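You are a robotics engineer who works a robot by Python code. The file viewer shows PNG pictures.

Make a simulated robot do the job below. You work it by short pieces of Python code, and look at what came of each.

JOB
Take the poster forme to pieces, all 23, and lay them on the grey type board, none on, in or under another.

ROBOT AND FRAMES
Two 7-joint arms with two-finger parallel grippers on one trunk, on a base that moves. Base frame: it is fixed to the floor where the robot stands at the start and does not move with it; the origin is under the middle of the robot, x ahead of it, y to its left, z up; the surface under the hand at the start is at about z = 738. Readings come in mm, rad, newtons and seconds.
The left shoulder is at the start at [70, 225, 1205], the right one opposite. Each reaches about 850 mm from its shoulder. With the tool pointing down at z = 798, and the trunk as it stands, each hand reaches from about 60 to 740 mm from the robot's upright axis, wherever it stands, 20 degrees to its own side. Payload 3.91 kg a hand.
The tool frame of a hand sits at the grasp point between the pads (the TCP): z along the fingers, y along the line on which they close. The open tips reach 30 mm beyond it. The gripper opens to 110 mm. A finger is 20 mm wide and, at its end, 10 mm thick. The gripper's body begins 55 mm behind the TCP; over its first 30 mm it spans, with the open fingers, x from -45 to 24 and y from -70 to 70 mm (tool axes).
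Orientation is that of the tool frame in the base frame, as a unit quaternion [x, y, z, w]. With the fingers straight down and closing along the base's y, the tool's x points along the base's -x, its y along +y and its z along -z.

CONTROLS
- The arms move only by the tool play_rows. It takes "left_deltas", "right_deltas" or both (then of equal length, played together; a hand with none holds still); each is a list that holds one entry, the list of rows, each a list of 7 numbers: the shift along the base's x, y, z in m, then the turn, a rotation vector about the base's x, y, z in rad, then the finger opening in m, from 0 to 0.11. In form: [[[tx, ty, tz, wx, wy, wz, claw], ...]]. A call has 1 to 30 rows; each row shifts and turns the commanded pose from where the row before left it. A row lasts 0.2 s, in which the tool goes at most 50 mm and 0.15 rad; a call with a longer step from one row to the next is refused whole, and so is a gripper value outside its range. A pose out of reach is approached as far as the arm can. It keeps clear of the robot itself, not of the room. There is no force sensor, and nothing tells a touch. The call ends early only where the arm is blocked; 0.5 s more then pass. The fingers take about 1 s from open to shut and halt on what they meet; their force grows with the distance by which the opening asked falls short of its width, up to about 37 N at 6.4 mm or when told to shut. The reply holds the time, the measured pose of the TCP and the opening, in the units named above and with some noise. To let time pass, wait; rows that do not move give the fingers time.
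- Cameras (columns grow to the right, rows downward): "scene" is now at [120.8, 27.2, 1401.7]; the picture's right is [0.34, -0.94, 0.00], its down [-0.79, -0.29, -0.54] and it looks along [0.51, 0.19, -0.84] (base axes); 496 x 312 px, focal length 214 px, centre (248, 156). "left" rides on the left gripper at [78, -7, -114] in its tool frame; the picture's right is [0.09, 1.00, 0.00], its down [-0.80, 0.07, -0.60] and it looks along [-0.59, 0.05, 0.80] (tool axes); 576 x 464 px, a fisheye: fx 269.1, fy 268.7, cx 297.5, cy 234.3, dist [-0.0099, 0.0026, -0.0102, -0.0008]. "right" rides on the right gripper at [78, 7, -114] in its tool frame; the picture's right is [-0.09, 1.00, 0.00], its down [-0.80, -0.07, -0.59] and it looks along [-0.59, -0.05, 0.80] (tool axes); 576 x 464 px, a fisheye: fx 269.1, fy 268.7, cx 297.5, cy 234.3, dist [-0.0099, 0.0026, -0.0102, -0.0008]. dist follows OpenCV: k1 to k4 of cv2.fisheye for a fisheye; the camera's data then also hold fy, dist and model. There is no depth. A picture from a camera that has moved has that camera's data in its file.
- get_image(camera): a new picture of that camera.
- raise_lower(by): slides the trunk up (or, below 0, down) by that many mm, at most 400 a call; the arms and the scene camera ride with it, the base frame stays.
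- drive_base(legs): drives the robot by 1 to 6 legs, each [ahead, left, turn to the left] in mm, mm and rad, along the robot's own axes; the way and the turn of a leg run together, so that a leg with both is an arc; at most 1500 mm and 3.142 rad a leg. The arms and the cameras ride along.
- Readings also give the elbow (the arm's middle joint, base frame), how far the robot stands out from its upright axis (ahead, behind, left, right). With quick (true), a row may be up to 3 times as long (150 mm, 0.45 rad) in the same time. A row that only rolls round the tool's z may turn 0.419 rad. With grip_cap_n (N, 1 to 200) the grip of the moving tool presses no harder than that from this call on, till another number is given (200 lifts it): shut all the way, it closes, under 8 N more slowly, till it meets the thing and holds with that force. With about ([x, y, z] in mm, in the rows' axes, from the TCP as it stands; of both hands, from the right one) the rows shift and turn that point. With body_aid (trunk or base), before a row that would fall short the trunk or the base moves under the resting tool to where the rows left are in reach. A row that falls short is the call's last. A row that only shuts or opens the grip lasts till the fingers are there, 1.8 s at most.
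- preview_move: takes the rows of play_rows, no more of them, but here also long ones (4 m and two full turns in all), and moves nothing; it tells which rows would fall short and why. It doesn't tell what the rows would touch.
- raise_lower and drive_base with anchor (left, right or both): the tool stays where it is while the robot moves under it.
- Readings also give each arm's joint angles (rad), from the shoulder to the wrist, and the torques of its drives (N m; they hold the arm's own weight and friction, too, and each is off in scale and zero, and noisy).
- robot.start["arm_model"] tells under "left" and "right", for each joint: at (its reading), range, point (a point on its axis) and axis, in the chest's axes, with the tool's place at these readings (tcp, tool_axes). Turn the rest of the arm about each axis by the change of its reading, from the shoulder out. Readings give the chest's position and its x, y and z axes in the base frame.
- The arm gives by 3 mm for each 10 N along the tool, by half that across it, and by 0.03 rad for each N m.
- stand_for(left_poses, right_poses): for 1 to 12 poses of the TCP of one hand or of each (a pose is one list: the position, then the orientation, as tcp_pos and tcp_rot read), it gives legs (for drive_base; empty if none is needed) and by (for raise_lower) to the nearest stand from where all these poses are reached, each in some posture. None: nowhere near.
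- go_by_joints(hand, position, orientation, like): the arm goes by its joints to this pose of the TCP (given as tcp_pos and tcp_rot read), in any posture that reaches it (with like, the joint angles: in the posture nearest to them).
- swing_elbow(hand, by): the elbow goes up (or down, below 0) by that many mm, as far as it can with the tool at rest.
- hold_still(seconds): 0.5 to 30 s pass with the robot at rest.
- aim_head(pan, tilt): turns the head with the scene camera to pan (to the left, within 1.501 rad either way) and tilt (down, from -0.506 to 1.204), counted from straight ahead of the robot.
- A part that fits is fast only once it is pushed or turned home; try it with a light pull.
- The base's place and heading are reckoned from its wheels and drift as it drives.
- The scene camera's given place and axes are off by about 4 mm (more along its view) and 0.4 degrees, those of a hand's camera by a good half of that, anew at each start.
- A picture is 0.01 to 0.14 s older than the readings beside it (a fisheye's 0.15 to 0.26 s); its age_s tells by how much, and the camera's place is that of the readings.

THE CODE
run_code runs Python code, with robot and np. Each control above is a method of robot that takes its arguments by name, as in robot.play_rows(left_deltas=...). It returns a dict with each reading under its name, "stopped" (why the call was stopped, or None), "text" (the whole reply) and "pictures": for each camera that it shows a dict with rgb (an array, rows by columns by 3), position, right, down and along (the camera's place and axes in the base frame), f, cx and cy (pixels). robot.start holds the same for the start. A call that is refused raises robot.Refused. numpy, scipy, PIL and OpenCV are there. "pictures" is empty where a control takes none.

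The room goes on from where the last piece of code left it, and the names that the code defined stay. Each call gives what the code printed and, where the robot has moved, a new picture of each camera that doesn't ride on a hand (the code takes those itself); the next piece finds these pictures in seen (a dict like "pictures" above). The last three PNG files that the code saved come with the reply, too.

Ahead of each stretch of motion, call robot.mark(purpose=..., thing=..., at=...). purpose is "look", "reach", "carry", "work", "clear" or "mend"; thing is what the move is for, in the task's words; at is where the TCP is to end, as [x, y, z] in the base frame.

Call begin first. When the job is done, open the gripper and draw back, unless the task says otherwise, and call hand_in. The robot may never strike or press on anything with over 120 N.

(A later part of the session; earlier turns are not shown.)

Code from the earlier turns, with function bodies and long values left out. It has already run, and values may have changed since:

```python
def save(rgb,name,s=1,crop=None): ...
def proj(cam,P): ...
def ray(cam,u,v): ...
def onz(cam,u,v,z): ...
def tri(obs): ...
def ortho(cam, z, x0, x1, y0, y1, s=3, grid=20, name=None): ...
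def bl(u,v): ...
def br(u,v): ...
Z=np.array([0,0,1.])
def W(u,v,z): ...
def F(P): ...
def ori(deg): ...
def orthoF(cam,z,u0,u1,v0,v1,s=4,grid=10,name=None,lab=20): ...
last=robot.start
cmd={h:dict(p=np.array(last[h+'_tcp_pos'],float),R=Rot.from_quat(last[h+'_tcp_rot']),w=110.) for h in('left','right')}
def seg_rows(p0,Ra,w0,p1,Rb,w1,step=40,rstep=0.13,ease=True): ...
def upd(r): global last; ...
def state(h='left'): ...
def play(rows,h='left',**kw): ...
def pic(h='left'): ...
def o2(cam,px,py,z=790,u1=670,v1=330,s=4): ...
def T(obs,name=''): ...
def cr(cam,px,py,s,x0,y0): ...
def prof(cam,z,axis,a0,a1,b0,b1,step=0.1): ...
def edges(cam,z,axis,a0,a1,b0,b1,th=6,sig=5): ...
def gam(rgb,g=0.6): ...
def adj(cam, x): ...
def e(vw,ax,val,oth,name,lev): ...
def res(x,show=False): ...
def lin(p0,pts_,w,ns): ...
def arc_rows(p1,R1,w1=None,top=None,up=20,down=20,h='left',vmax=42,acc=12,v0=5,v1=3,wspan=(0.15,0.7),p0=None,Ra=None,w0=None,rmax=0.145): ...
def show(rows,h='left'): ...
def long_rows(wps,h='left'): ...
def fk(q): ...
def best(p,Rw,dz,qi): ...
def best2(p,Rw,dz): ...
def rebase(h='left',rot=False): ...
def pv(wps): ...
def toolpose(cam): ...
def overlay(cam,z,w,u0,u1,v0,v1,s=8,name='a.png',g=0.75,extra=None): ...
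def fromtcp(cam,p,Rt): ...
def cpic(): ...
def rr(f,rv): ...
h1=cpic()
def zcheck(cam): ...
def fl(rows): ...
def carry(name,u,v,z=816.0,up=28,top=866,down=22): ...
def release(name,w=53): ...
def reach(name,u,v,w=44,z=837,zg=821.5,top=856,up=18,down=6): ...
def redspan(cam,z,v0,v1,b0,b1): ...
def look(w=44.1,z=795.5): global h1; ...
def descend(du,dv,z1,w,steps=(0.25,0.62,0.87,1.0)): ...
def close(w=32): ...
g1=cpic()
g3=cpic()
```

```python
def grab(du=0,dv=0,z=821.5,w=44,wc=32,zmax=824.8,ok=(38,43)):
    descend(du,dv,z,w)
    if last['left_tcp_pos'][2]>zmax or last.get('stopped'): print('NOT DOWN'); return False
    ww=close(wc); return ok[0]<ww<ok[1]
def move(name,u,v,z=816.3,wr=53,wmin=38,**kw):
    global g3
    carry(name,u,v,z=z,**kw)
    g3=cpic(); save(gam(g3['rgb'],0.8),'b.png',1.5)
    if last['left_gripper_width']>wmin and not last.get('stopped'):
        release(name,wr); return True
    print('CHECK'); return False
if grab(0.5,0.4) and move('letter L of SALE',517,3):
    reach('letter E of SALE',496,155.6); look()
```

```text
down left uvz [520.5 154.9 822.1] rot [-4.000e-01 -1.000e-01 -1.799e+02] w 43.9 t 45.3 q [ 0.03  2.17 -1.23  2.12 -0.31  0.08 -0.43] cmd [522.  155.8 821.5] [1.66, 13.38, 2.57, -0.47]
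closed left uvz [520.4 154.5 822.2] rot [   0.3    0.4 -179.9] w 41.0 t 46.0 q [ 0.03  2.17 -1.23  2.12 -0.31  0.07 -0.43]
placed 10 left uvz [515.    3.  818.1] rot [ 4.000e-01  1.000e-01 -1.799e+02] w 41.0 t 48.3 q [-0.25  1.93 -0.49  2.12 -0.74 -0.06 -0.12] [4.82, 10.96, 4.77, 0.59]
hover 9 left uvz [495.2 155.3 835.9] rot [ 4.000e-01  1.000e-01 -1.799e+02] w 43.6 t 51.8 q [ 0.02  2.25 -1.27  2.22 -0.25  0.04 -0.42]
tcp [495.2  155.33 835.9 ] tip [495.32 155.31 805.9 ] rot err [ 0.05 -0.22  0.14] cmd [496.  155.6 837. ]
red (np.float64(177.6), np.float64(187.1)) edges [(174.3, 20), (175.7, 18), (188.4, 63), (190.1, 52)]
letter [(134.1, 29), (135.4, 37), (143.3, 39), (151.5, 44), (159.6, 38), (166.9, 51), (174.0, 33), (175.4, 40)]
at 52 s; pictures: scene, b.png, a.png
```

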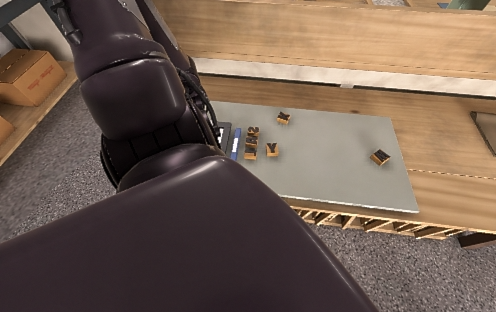

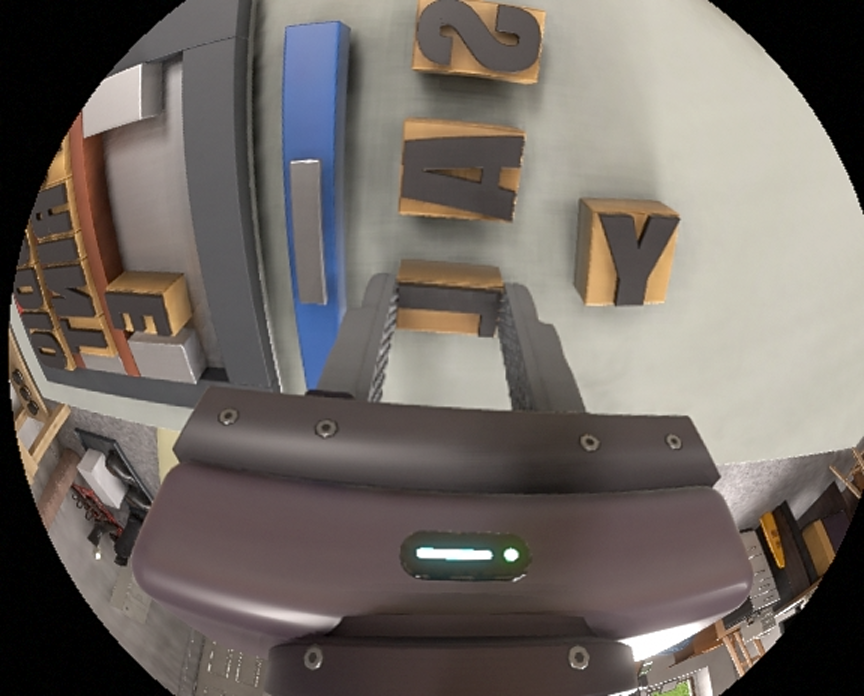

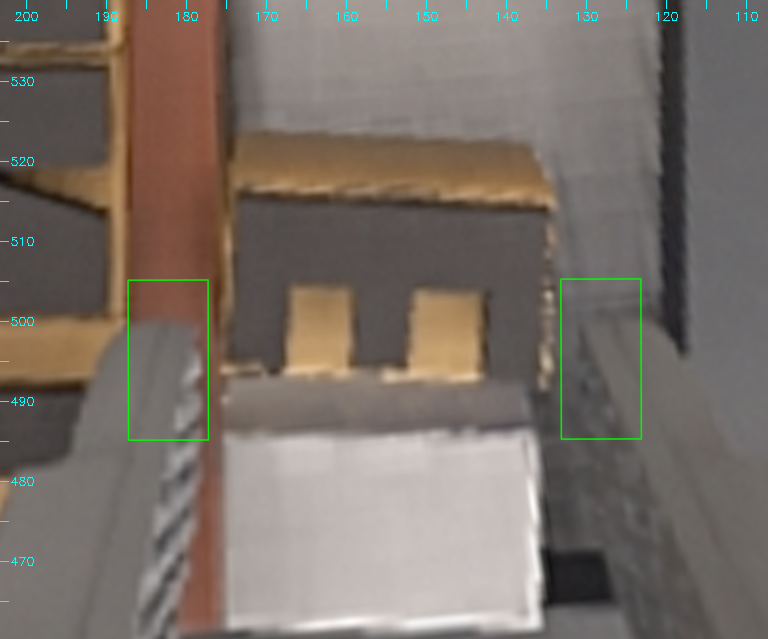

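```python
def carry(name,u,v,z=816.0,up=28,top=866,down=22,away=(0,0)):
    robot.mark(purpose='carry',thing=name,at=list(W(u,v,z)))
    rows=arc_rows(W(u,v,z),ori(-180),top=top,up=up,down=down,v0=3,v1=2.5,acc=11,vmax=44)
    if any(away):
        d=W(away[0],away[1],0)/1000
        rows=[list(d+Z*0.001)+[0,0,0,rows[0][6]]]+rows
        k=len(rows)//2
        for j in (k-1,k): rows[j][:3]=list(np.array(rows[j][:3])-(d+Z*0.001)/2)
    r=play(rows); print('placed',len(rows),state(),last['left_joint torques'][:4]); return r
if grab(9,-0.3) and move('letter E of SALE',468,3,z=816.6):
    reach('letter P of PRINT',592,209.3); look()
```

```text
down left uvz [503.1 155.8 825. ] rot [   0.3    0.2 -179.9] w 43.5 t 52.9 q [ 0.01  2.19 -1.25  2.17 -0.27  0.04 -0.42] cmd [505.  155.3 821.5] [1.11, 10.38, 2.3, 0.29]
NOT DOWN
at 53 s; pictures: scene
```

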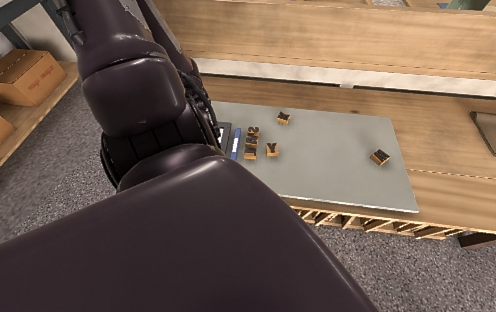

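```python
look(43.5); save(gam(h1['rgb'],0.8),'b.png',7,(200,130,400,260))
```

```text
tcp [503.1  155.82 825.  ] tip [503.23 155.85 795.  ] rot err [ 0.16 -0.2   0.14] cmd [505.  155.3 821.5]
red (np.float64(178.4), np.float64(188.7)) edges [(178.2, 17), (188.5, 19)]
letter [(134.0, 27), (136.7, 46)]
at 53 s; pictures: a.png, b.png
```

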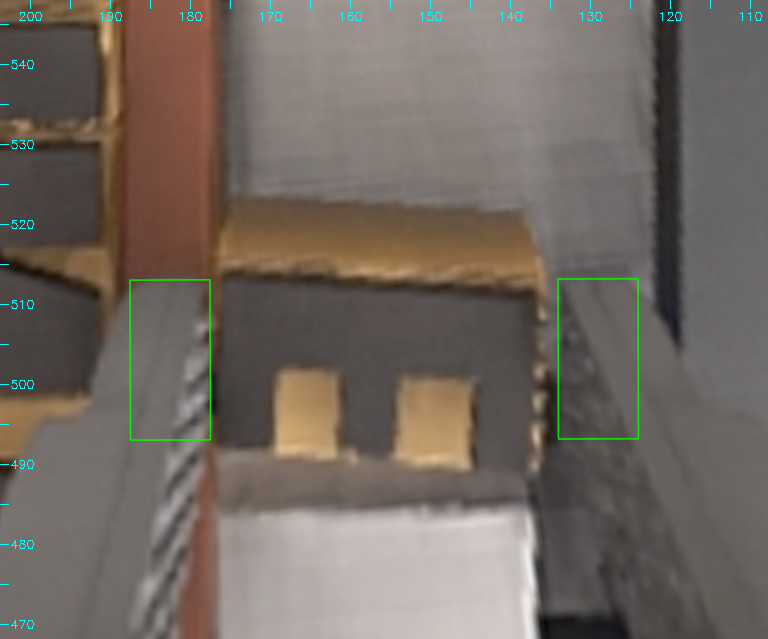

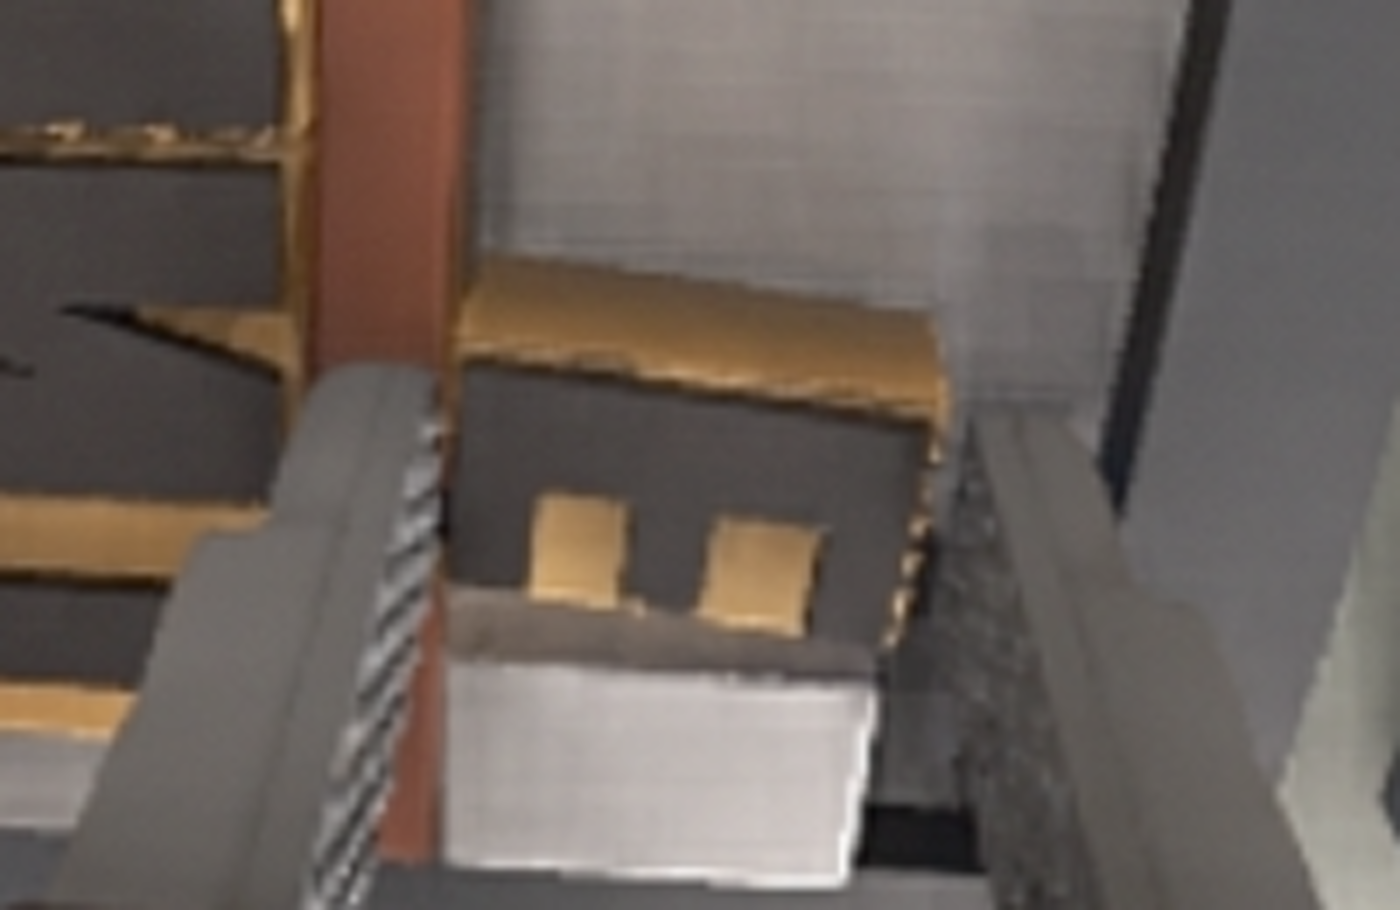

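```python
robot.mark(purpose='mend',thing='letter E of SALE',at=list(W(505,156.4,821.5)))
rows=[list(W(0,0.4,3.5)/1000)+[0,0,0,0.044],list(W(0,0.9,0.5)/1000)+[0,0,0,0.044],list(W(0,0,-2)/1000)+[0,0,0,0.044],list(W(0,0,-2)/1000)+[0,0,0,0.044]]
play(rows); print(state(),F(cmd['left']['p']).round(1),last['left_joint torques'][:4])
look(43.5)
```

```text
left uvz [503.5 155.5 822.4] rot [ 6.000e-01 -1.000e-01 -1.799e+02] w 43.6 t 53.9 q [ 0.01  2.18 -1.25  2.17 -0.26  0.04 -0.43] [505.  156.6 821.5] [1.43, 13.05, 2.49, -0.01]
tcp [503.53 155.53 822.4 ] tip [503.69 155.44 792.4 ] rot err [-0.04 -0.36  0.14] cmd [505.  156.6 821.5]
red (np.float64(178.3), np.float64(188.5)) edges [(178.2, 16)]
letter [(134.0, 46), (135.9, 52)]
at 54 s; pictures: scene, a.png
```

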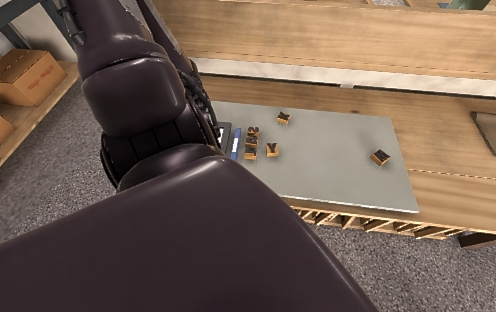

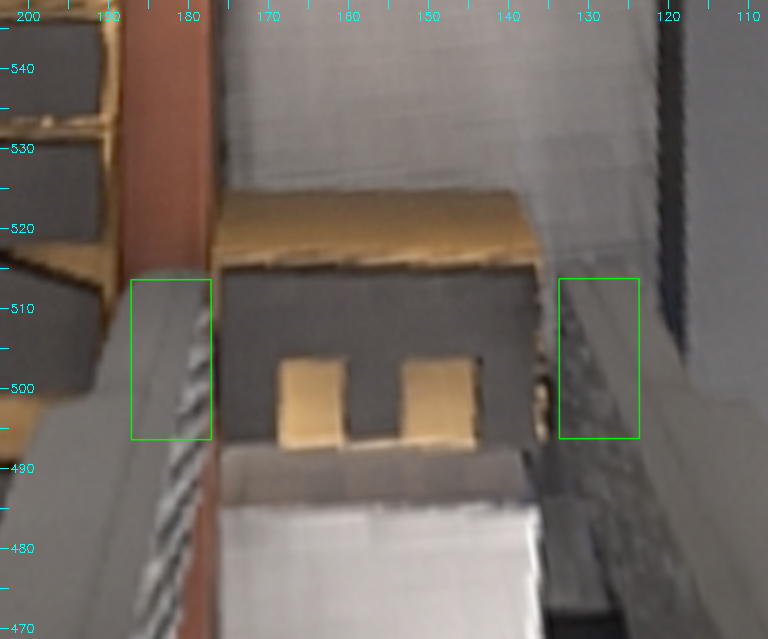

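```python
robot.mark(purpose='reach',thing='letter E of SALE',at=list(W(505,156,821.5)))
ww=close()
if 38<ww<43 and move('letter E of SALE',468,3,z=816.6):
    reach('letter P of PRINT',592.5,209.9,w=44.4); look(44.2)
```

```text
closed left uvz [503.5 156.1 822.5] rot [ 4.000e-01  1.000e-01 -1.799e+02] w 40.9 t 54.7 q [ 0.01  2.19 -1.25  2.17 -0.26  0.04 -0.43]
placed 10 left uvz [ 4.672e+02 -8.000e-01  8.173e+02] rot [ 4.000e-01  1.000e-01 -1.799e+02] w 40.9 t 57.1 q [-0.27  1.93 -0.5   2.26 -0.74 -0.16 -0.03] [5.32, 10.82, 4.48, 1.72]
hover 11 left uvz [592.3 209.2 838.2] rot [ 4.000e-01  1.000e-01 -1.799e+02] w 44.7 t 60.6 q [-0.02  2.17 -1.26  1.86 -0.24  0.31 -0.5 ]
tcp [592.32 209.23 838.2 ] tip [592.44 209.2  808.2 ] rot err [ 0.05 -0.22  0.14] cmd [592.5 209.9 837. ]
red (np.float64(231.7), np.float64(242.8)) edges [(231.2, 62), (242.3, 17), (244.2, 57), (246.1, 42)]
letter [(191.3, 47), (230.6, 31)]
at 61 s; pictures: scene, b.png, a.png
```

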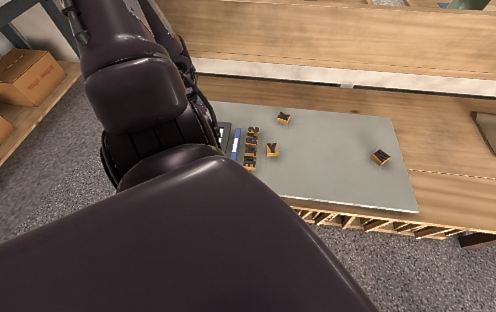

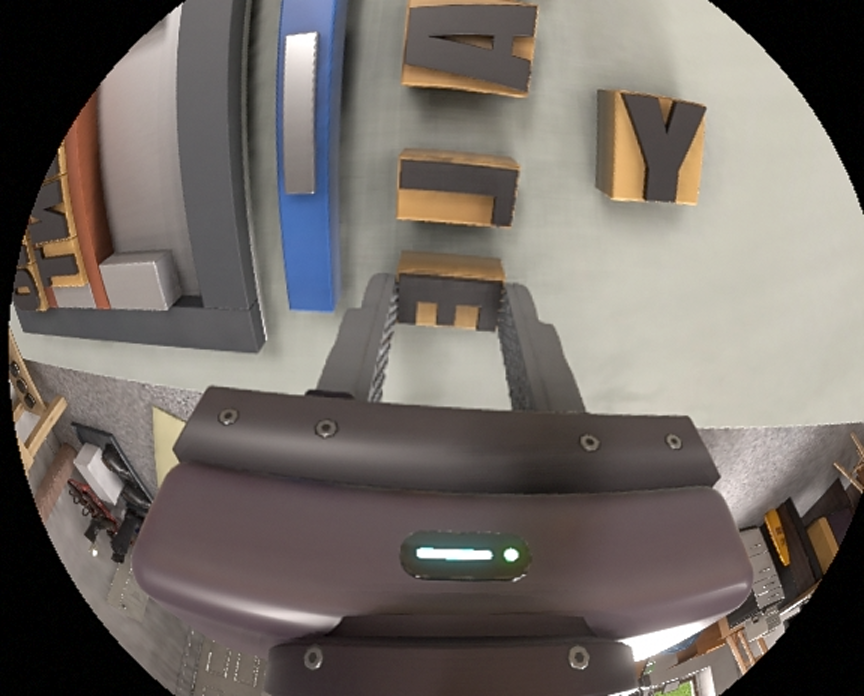

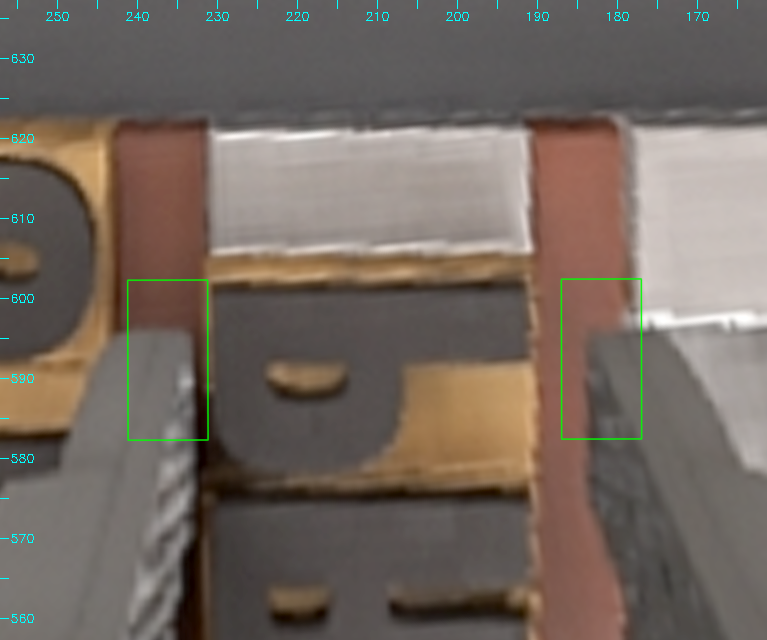

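```python
if grab(0,1.4,w=44.4) and move('letter P of PRINT',684,257,z=816.6):
    reach('letter R of PRINT',566,211,w=44); look(43.8)
```

```text
down left uvz [592.3 211.6 822.6] rot [ 4.000e-01  1.000e-01 -1.799e+02] w 44.7 t 61.6 q [-0.03  2.12 -1.26  1.83 -0.24  0.29 -0.51] cmd [592.5 211.3 821.5] [1.93, 16.37, 1.96, -1.38]
closed left uvz [592.3 211.3 822.6] rot [ 2.000e-01 -1.000e-01 -1.799e+02] w 40.9 t 62.4 q [-0.03  2.12 -1.26  1.83 -0.24  0.29 -0.51]
placed 9 left uvz [684.1 257.2 817.4] rot [ 2.0e-01 -1.0e-01 -1.8e+02] w 40.9 t 64.5 q [-0.13  1.95 -1.16  1.4  -0.29  0.54 -0.6 ] [3.18, 19.31, 1.96, -3.45]
hover 9 left uvz [566.4 210.2 836.9] rot [   0.2    0.  -179.9] w 43.7 t 67.5 q [-0.02  2.2  -1.31  1.95 -0.2   0.26 -0.5 ]
tcp [566.39 210.21 836.9 ] tip [566.45 210.2  806.9 ] rot err [ 0.02 -0.11  0.14] cmd [566. 211. 837.]
red (np.float64(230.9), np.float64(242.9)) edges [(230.9, 16), (244.4, 87), (246.0, 49)]
letter [(190.4, 61), (191.8, 78), (232.4, 29)]
at 68 s; pictures: scene, b.png, a.png
```

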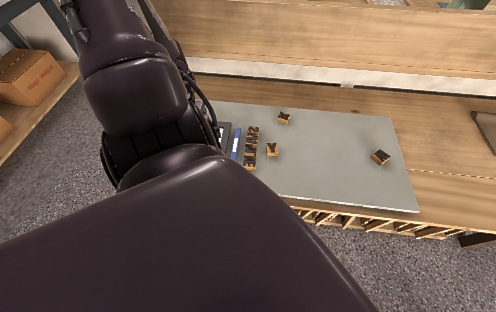

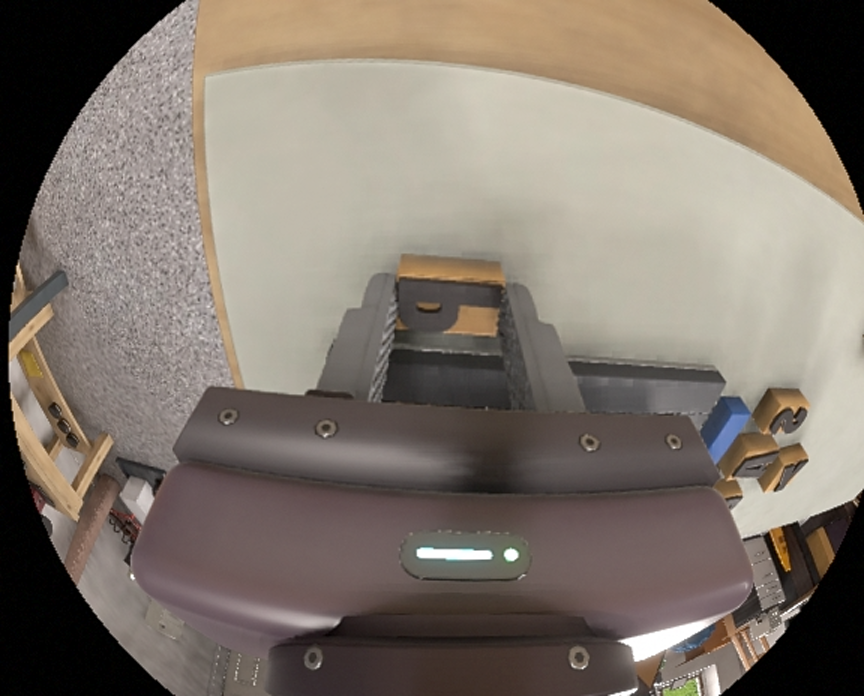

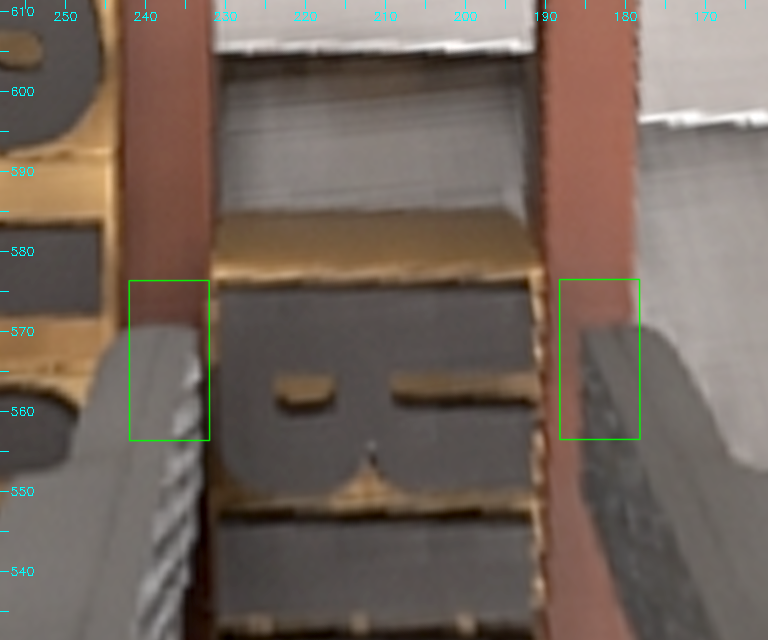

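```python
if grab(0,0.7) and move('letter R of PRINT',686,189,z=816.6,away=(3.5,0)):
    reach('letter I of PRINT',548,211.5,w=44); look(43.8)
```

```text
down left uvz [564.7 210.7 822.7] rot [   0.2    0.  -179.9] w 43.7 t 68.5 q [-0.02  2.15 -1.31  1.92 -0.2   0.24 -0.5 ] cmd [566.  211.7 821.5] [1.11, 14.11, 2.05, -1.69]
closed left uvz [564.8 211.  822.7] rot [   0.     0.  -179.9] w 40.7 t 69.3 q [-0.03  2.15 -1.31  1.92 -0.2   0.24 -0.5 ]
placed 11 left uvz [686.  188.3 816.3] rot [   0.     0.  -179.9] w 40.7 t 72.0 q [-0.24  1.97 -0.91  1.48 -0.42  0.47 -0.54] [4.96, 17.92, 2.97, -2.82]
hover 9 left uvz [547.2 212.2 835.9] rot [  -0.2    0.3 -180. ] w 43.7 t 74.9 q [-0.02  2.22 -1.34  2.   -0.17  0.23 -0.5 ]
tcp [547.17 212.18 835.9 ] tip [547.13 212.31 805.9 ] rot err [0.2  0.16 0.03] cmd [548.  211.5 837. ]
red (np.float64(231.8), np.float64(243.2)) edges [(226.8, 19), (230.3, 34), (232.6, 31), (242.9, 16), (244.7, 100), (248.4, 22)]
letter [(191.2, 43)]
at 75 s; pictures: scene, b.png, a.png
```

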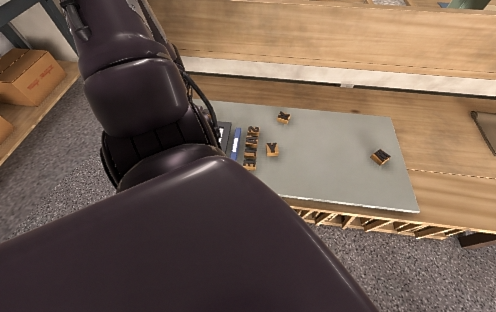

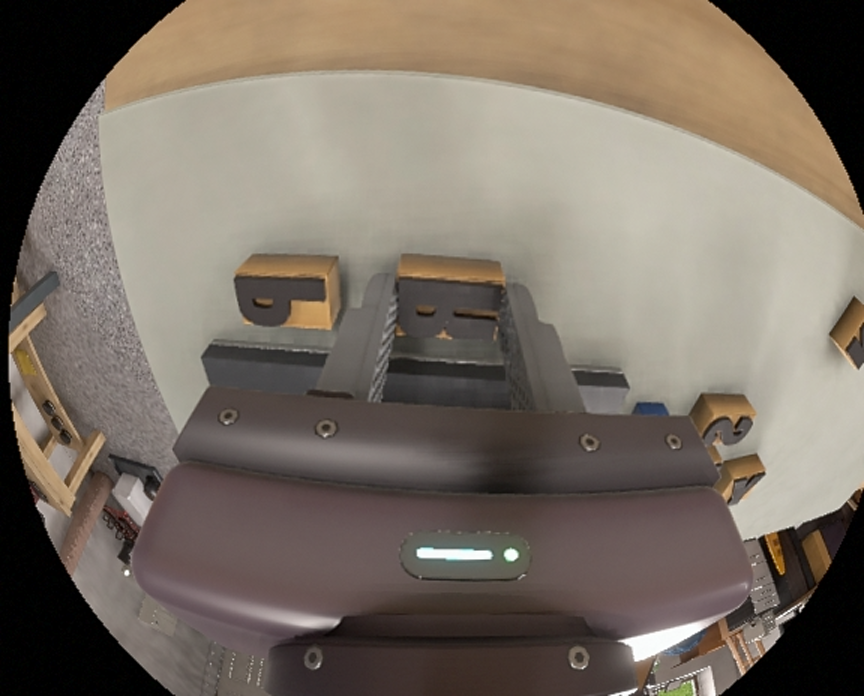

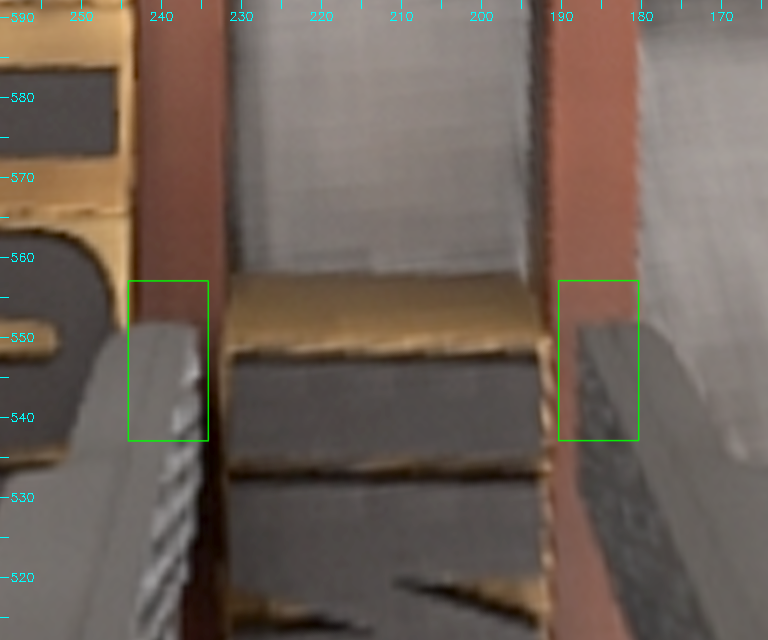

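```python
if grab(1.5,-0.1) and move('letter I of PRINT',690,121,z=816.6,away=(3.5,0)):
    reach('letter N of PRINT',520,211.5,w=44); look(43.8)
```

```text
down left uvz [547.6 212.1 821.3] rot [  -0.2    0.3 -180. ] w 43.8 t 76.0 q [-0.03  2.18 -1.34  1.98 -0.17  0.21 -0.5 ] cmd [549.5 211.4 821.5] [1.49, 14.22, 1.06, -1.52]
closed left uvz [547.5 211.7 821.4] rot [   0.5    0.5 -180. ] w 40.9 t 76.8 q [-0.03  2.18 -1.34  1.98 -0.16  0.2  -0.5 ]
placed 12 left uvz [689.1 122.4 816.7] rot [   0.5    0.5 -180. ] w 40.9 t 79.5 q [-0.41  1.98 -0.62  1.52 -0.51  0.42 -0.46] [5.62, 14.93, 4.05, -2.93]
hover 10 left uvz [520.1 212.  836. ] rot [ 1.000e-01 -4.000e-01 -1.799e+02] w 43.5 t 82.8 q [-0.02  2.25 -1.4   2.09 -0.11  0.17 -0.51]
tcp [520.1  212.01 836.  ] tip [520.08 211.89 806.  ] rot err [-0.22 -0.05  0.14] cmd [520.  211.5 837. ]
red (np.float64(231.4), np.float64(242.6)) edges [(243.9, 69), (246.1, 25)]
letter [(190.4, 31), (191.7, 43), (230.7, 26), (232.3, 27)]
at 83 s; pictures: scene, b.png, a.png
```

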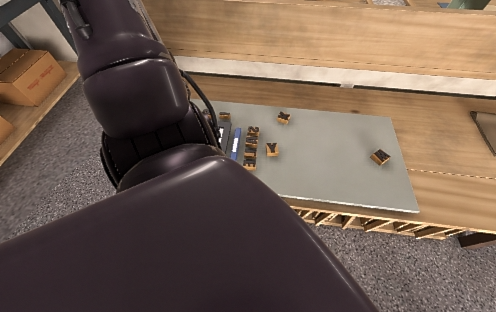

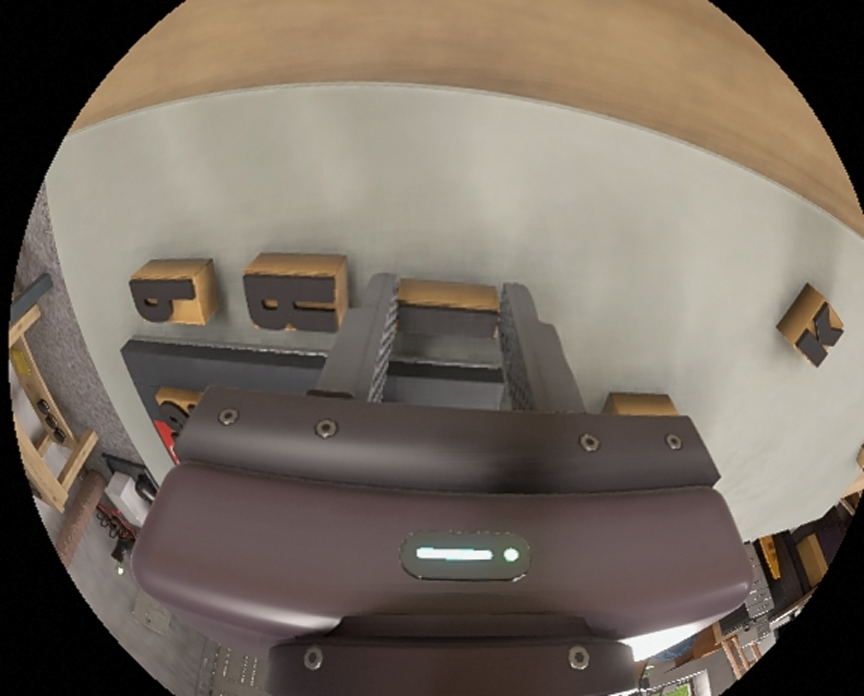

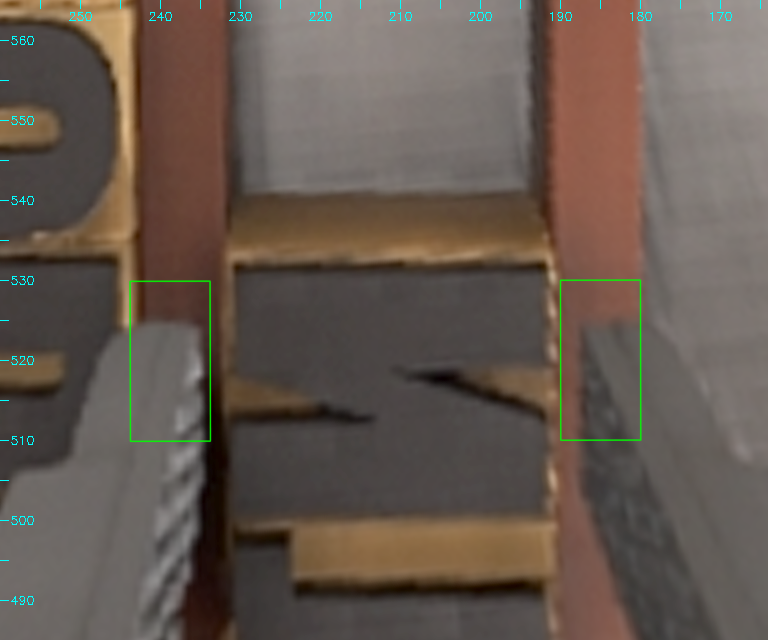

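```python
if grab(0,-0.4) and move('letter N of PRINT',687,53,z=816.3,away=(3.5,0)):
    reach('letter T of PRINT',489.5,211.1,w=44); look(43.8)
```

```text
down left uvz [519.4 211.9 821.5] rot [-1.000e-01 -2.000e-01 -1.799e+02] w 43.5 t 83.8 q [-0.03  2.2  -1.39  2.06 -0.12  0.14 -0.51] cmd [520.  211.1 821.5] [0.75, 13.25, 1.68, -1.02]
closed left uvz [519.5 211.6 821.6] rot [-1.000e-01 -2.000e-01 -1.799e+02] w 40.6 t 84.6 q [-0.03  2.2  -1.38  2.06 -0.12  0.14 -0.51]
placed 13 left uvz [687.3  53.6 815.7] rot [   0.3    0.4 -180. ] w 40.6 t 87.6 q [-0.64  2.01 -0.31  1.53 -0.58  0.38 -0.35] [7.35, 11.56, 4.75, -2.33]
hover 12 left uvz [489.1 210.9 837.2] rot [ 4.0e-01  1.0e-01 -1.8e+02] w 44.0 t 91.5 q [ 0.    2.28 -1.46  2.18 -0.09  0.1  -0.54]
tcp [489.07 210.9  837.2 ] tip [489.19 210.88 807.2 ] rot err [ 0.05 -0.22  0.03] cmd [489.5 211.1 837. ]
red (np.float64(230.6), np.float64(242.4)) edges [(242.1, 16), (243.7, 86), (245.3, 38)]
letter [(191.3, 77), (223.5, 57)]
at 92 s; pictures: scene, b.png, a.png
```

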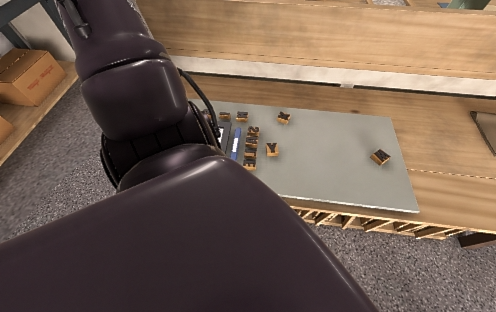

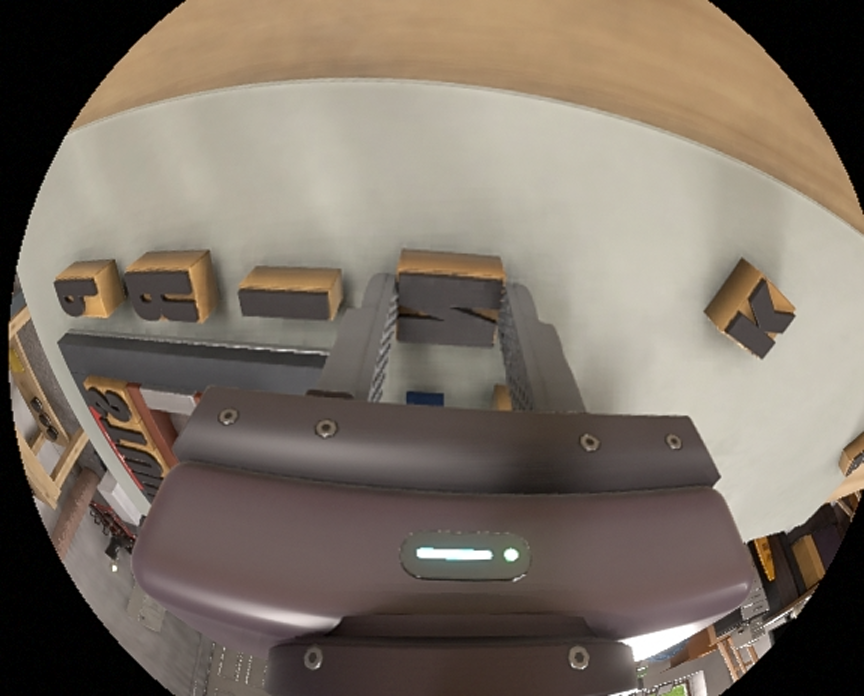

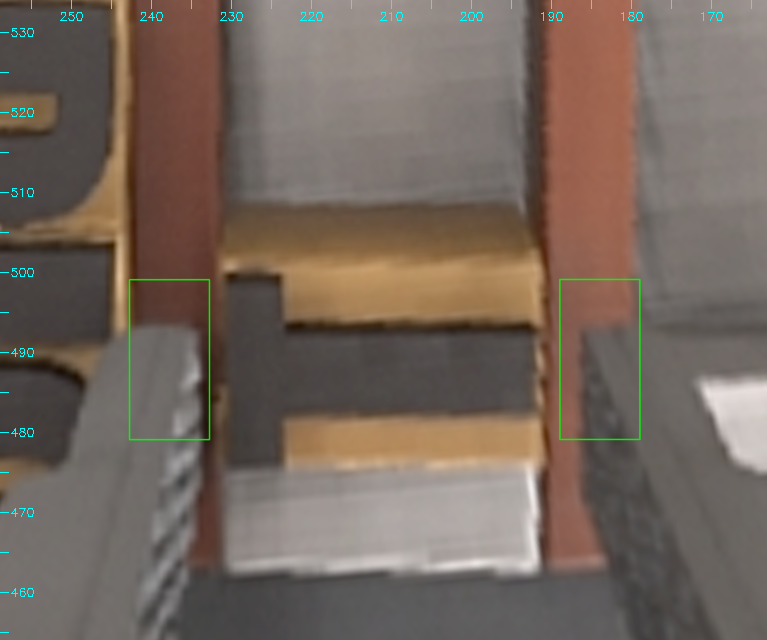

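```python
def reach_down(name,u,v,w=50,z=822.0,top=858,up=18,down=16):
    robot.mark(purpose='reach',thing=name,at=list(W(u,v,z)))
    w0=cmd['left']['w']
    rows=arc_rows(W(u,v,z),ori(-180),top=top,up=up,down=down,v0=6,v1=1.5,acc=10,vmax=44)
    for i,x in enumerate(rows): x[6]=(w0 if i<3 else w)/1000
    r=play(rows); print('at',len(rows),state(),last['left_joint torques'][:4]); return r
if grab(0.5,0.3) and move('letter T of PRINT',686,-15,z=816.3,wr=51,away=(3.5,0)):
    reach_down('letter S of STUDIO',608,265,w=51); look(51)
```

```text
down left uvz [489.3 211.9 821.7] rot [ 4.0e-01  1.0e-01 -1.8e+02] w 44.0 t 92.6 q [-0.    2.22 -1.45  2.15 -0.09  0.07 -0.54] cmd [490.  211.4 821.5] [0.27, 13.91, 0.61, -0.45]
closed left uvz [489.5 211.5 821.8] rot [   0.2    0.  -180. ] w 40.8 t 93.1 q [-0.    2.22 -1.45  2.15 -0.09  0.07 -0.54]
placed 15 left uvz [683.8 -13.3 816.1] rot [ 4.0e-01  1.0e-01 -1.8e+02] w 40.8 t 96.5 q [-0.86  2.12 -0.08  1.51 -0.56  0.39 -0.21] [9.17, 8.29, 3.92, -2.18]
at 13 left uvz [606.  267.  821.7] rot [ 2.0e-01 -1.0e-01 -1.8e+02] w 50.7 t 100.2 q [-0.03  2.09 -1.39  1.7  -0.13  0.39 -0.56] [0.83, 17.85, 1.55, -2.6]
tcp [605.99 267.03 821.7 ] tip [606.04 266.96 791.7 ] rot err [-0.09 -0.13  0.03] cmd [608. 265. 822.]
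red None edges [(286.2, 22), (309.1, 69)]
letter [(245.5, 36), (247.3, 26), (260.9, 45), (283.7, 49), (286.0, 62), (292.0, 49)]
at 100 s; pictures: scene, b.png, a.png
```

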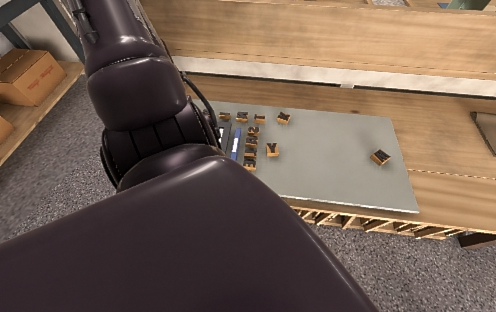

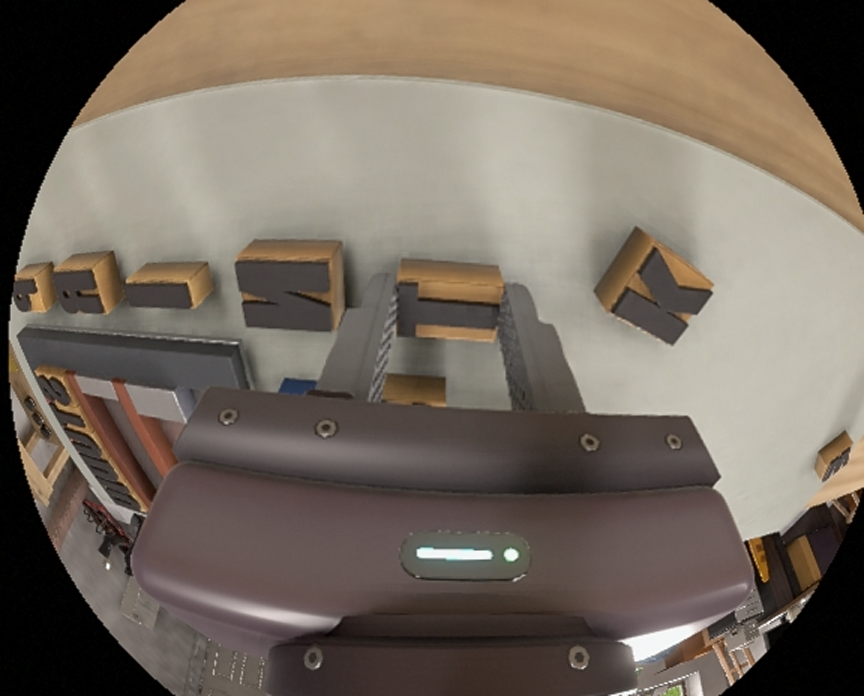

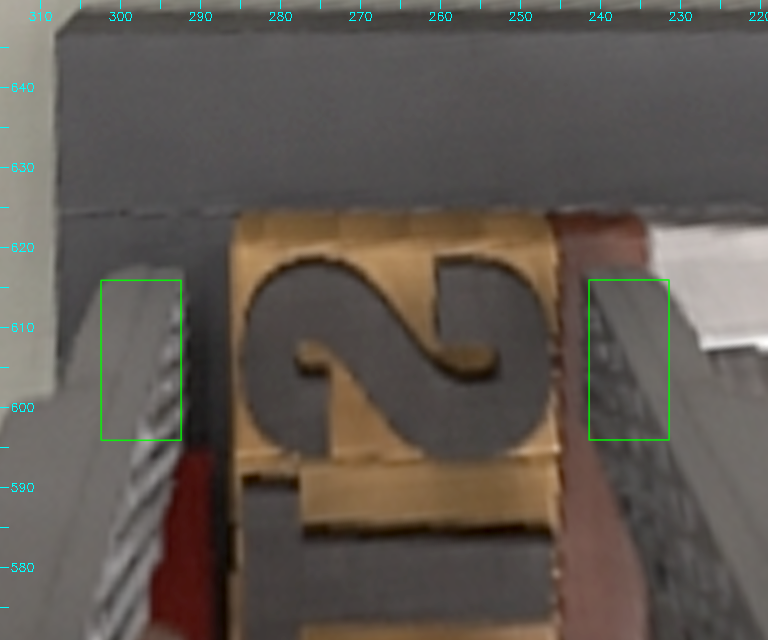

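```python
ww=close()
if 38<ww<43 and move('letter S of STUDIO',738,322,z=816.3,wr=51):
    reach_down('letter T of STUDIO',583,265.6,w=51,z=822.5); look(51)
```

```text
closed left uvz [605.4 266.  822.5] rot [   0.5   -0.5 -180. ] w 40.9 t 101.4 q [-0.03  2.09 -1.39  1.7  -0.13  0.39 -0.56]
placed 10 left uvz [737.7 324.9 816.5] rot [ 4.000e-01 -1.000e-01 -1.799e+02] w 40.9 t 103.7 q [-0.34  1.76 -1.01  0.95 -0.29  0.78 -0.71] [1.75, 18.41, 1.96, -4.84]
at 11 left uvz [580.3 266.1 823.1] rot [ 1.000e-01 -4.000e-01 -1.799e+02] w 51.0 t 107.3 q [-0.04  2.13 -1.44  1.79 -0.08  0.34 -0.56] [0.64, 16.94, 0.81, -2.47]
tcp [580.33 266.06 823.1 ] tip [580.3  265.94 793.1 ] rot err [-0.22 -0.05  0.14] cmd [583.  265.6 822.5]
red None edges [(285.3, 21), (309.7, 74)]
letter [(245.7, 63), (278.0, 78), (285.2, 30), (286.8, 46), (289.0, 41), (291.4, 32)]
at 107 s; pictures: scene, b.png, a.png
```

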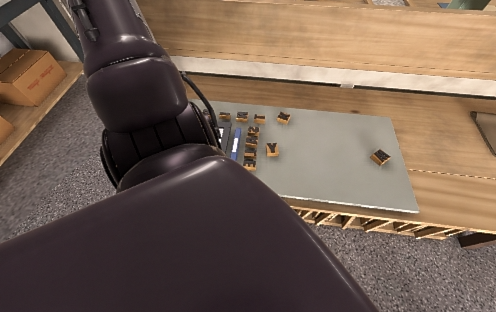

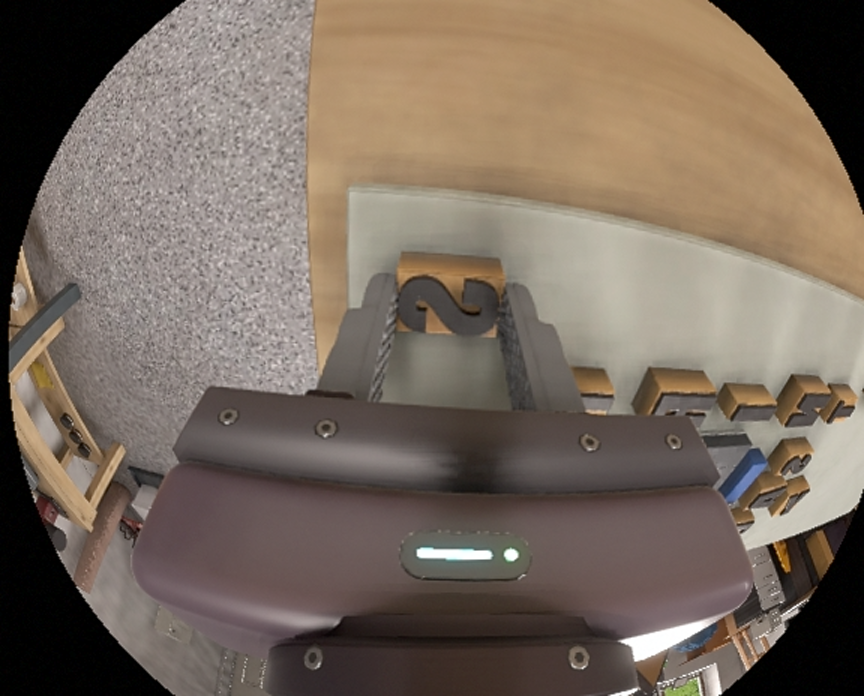

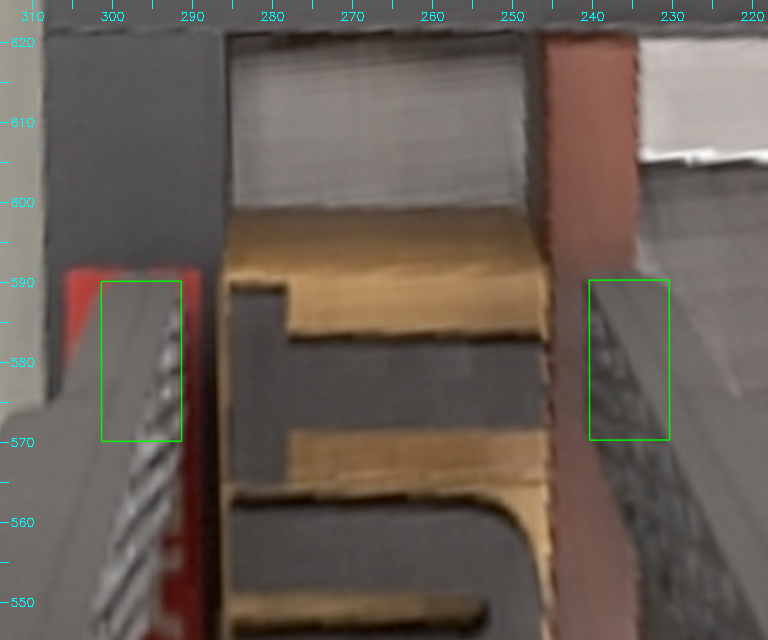

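```python
ww=close()
if 38<ww<43 and move('letter T of STUDIO',739,255,z=816.8,wr=51,away=(3.5,0)):
    reach_down('letter U of STUDIO',554,265.8,w=51,z=822.3); look(51)
```

```text
closed left uvz [580.6 265.4 823.2] rot [   0.2   -0.3 -180. ] w 40.7 t 108.1 q [-0.04  2.13 -1.43  1.79 -0.08  0.34 -0.56]
placed 11 left uvz [738.3 255.1 818.4] rot [ 1.0e-01 -4.0e-01 -1.8e+02] w 40.7 t 110.7 q [-0.44  1.85 -0.82  1.12 -0.36  0.68 -0.64] [3.87, 16.68, 1.62, -4.19]
at 11 left uvz [552.2 267.1 823.9] rot [ 2.0e-01 -1.0e-01 -1.8e+02] w 51.0 t 114.3 q [ 0.    2.16 -1.5   1.88 -0.06  0.28 -0.58] [0.08, 15.45, 0.67, -1.96]
tcp [552.15 267.11 823.9 ] tip [552.2  267.04 793.9 ] rot err [-0.09 -0.13  0.03] cmd [554.  265.8 822.3]
red (np.float64(289.1), np.float64(308.3)) edges [(286.0, 21), (290.0, 65), (293.1, 21), (304.2, 26), (307.5, 63), (310.5, 77)]
letter [(245.6, 73), (249.0, 30), (285.9, 48), (287.4, 72), (289.5, 40), (291.5, 75), (292.8, 48)]
at 114 s; pictures: scene, b.png, a.png
```

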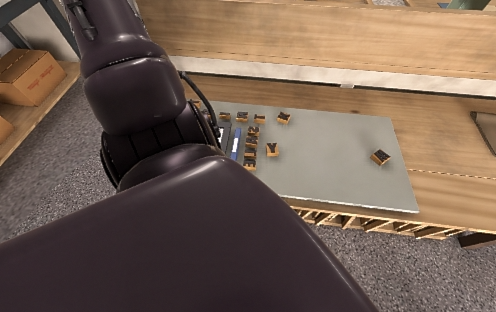

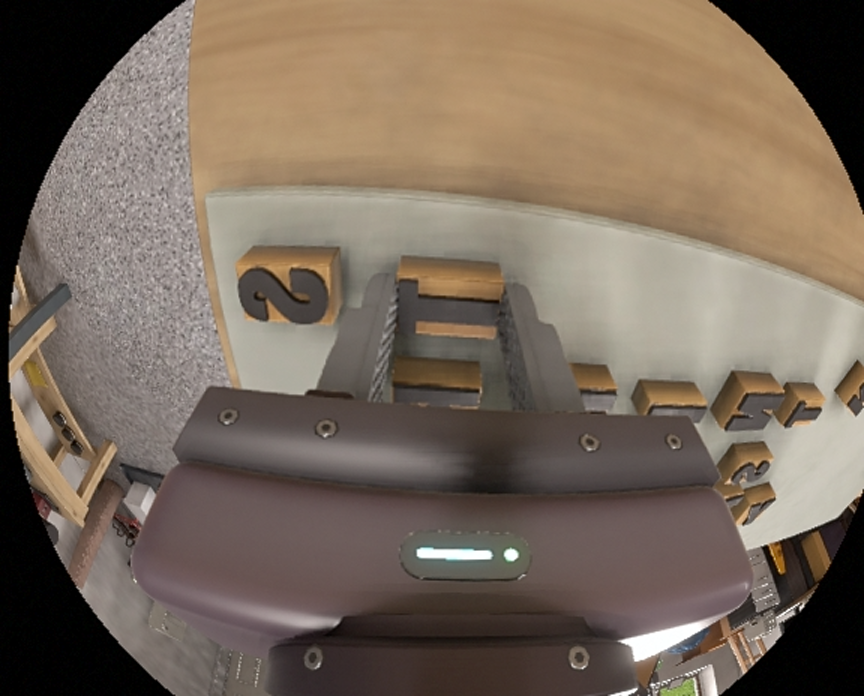

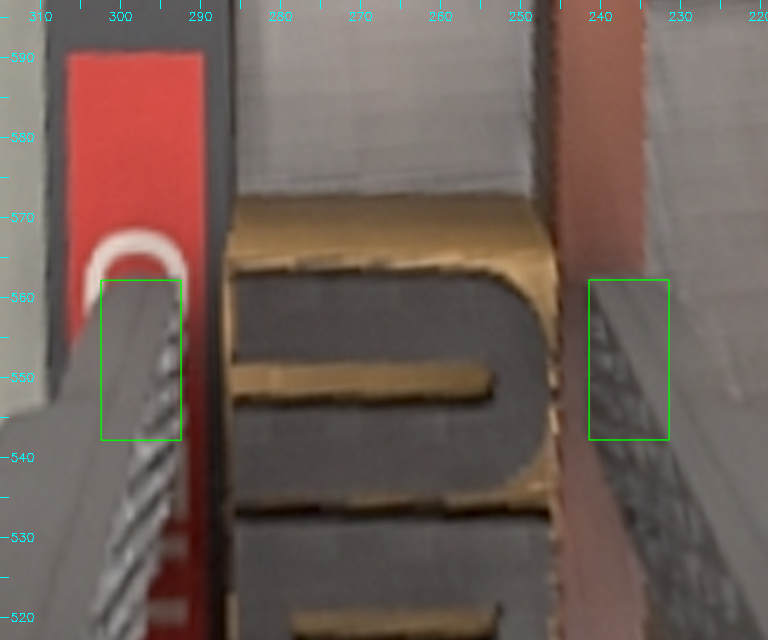

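```python
def close(w=32,dz=0,du=0,dv=0):
    rows=[[0,0,0,0,0,0,w/1000]]
    if dz or du or dv: rows=[list(W(du,dv,dz)/1000)+[0,0,0,cmd['left']['w']/1000]]+rows
    play(rows); print('closed',state()); return last['left_gripper_width']
ww=close(dz=-1.2)
if 38<ww<43 and move('letter U of STUDIO',740,187,z=816.6,wr=51,away=(3.5,0)):
    reach_down('letter D of STUDIO',523,265.6,w=51,z=821.2); look(51)
```

```text
closed left uvz [551.8 265.7 822.8] rot [   0.3   -0.5 -180. ] w 40.8 t 115.1 q [ 0.    2.16 -1.5   1.88 -0.06  0.28 -0.58]
placed 12 left uvz [739.3 187.7 818.6] rot [ 4.0e-01  1.0e-01 -1.8e+02] w 40.8 t 118.0 q [-0.56  1.92 -0.61  1.23 -0.44  0.6  -0.56] [5.35, 15.57, 3.03, -4.31]
at 12 left uvz [522.8 264.6 821.4] rot [ 2.0e-01 -1.0e-01 -1.8e+02] w 50.9 t 121.6 q [-0.01  2.19 -1.55  1.97 -0.    0.22 -0.59] [-0.33, 14.82, 0.65, -1.55]
tcp [522.82 264.64 821.4 ] tip [522.87 264.57 791.4 ] rot err [-0.09 -0.13  0.03] cmd [523.  265.6 821.2]
red (np.float64(291.7), np.float64(306.3)) edges [(284.0, 18), (287.9, 59), (290.2, 96), (292.4, 68), (295.6, 42), (297.7, 60), (301.1, 59), (303.0, 66), (305.5, 59), (308.5, 76)]
letter [(244.8, 26), (285.5, 29), (287.4, 34), (289.6, 41)]
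at 122 s; pictures: scene, b.png, a.png
```

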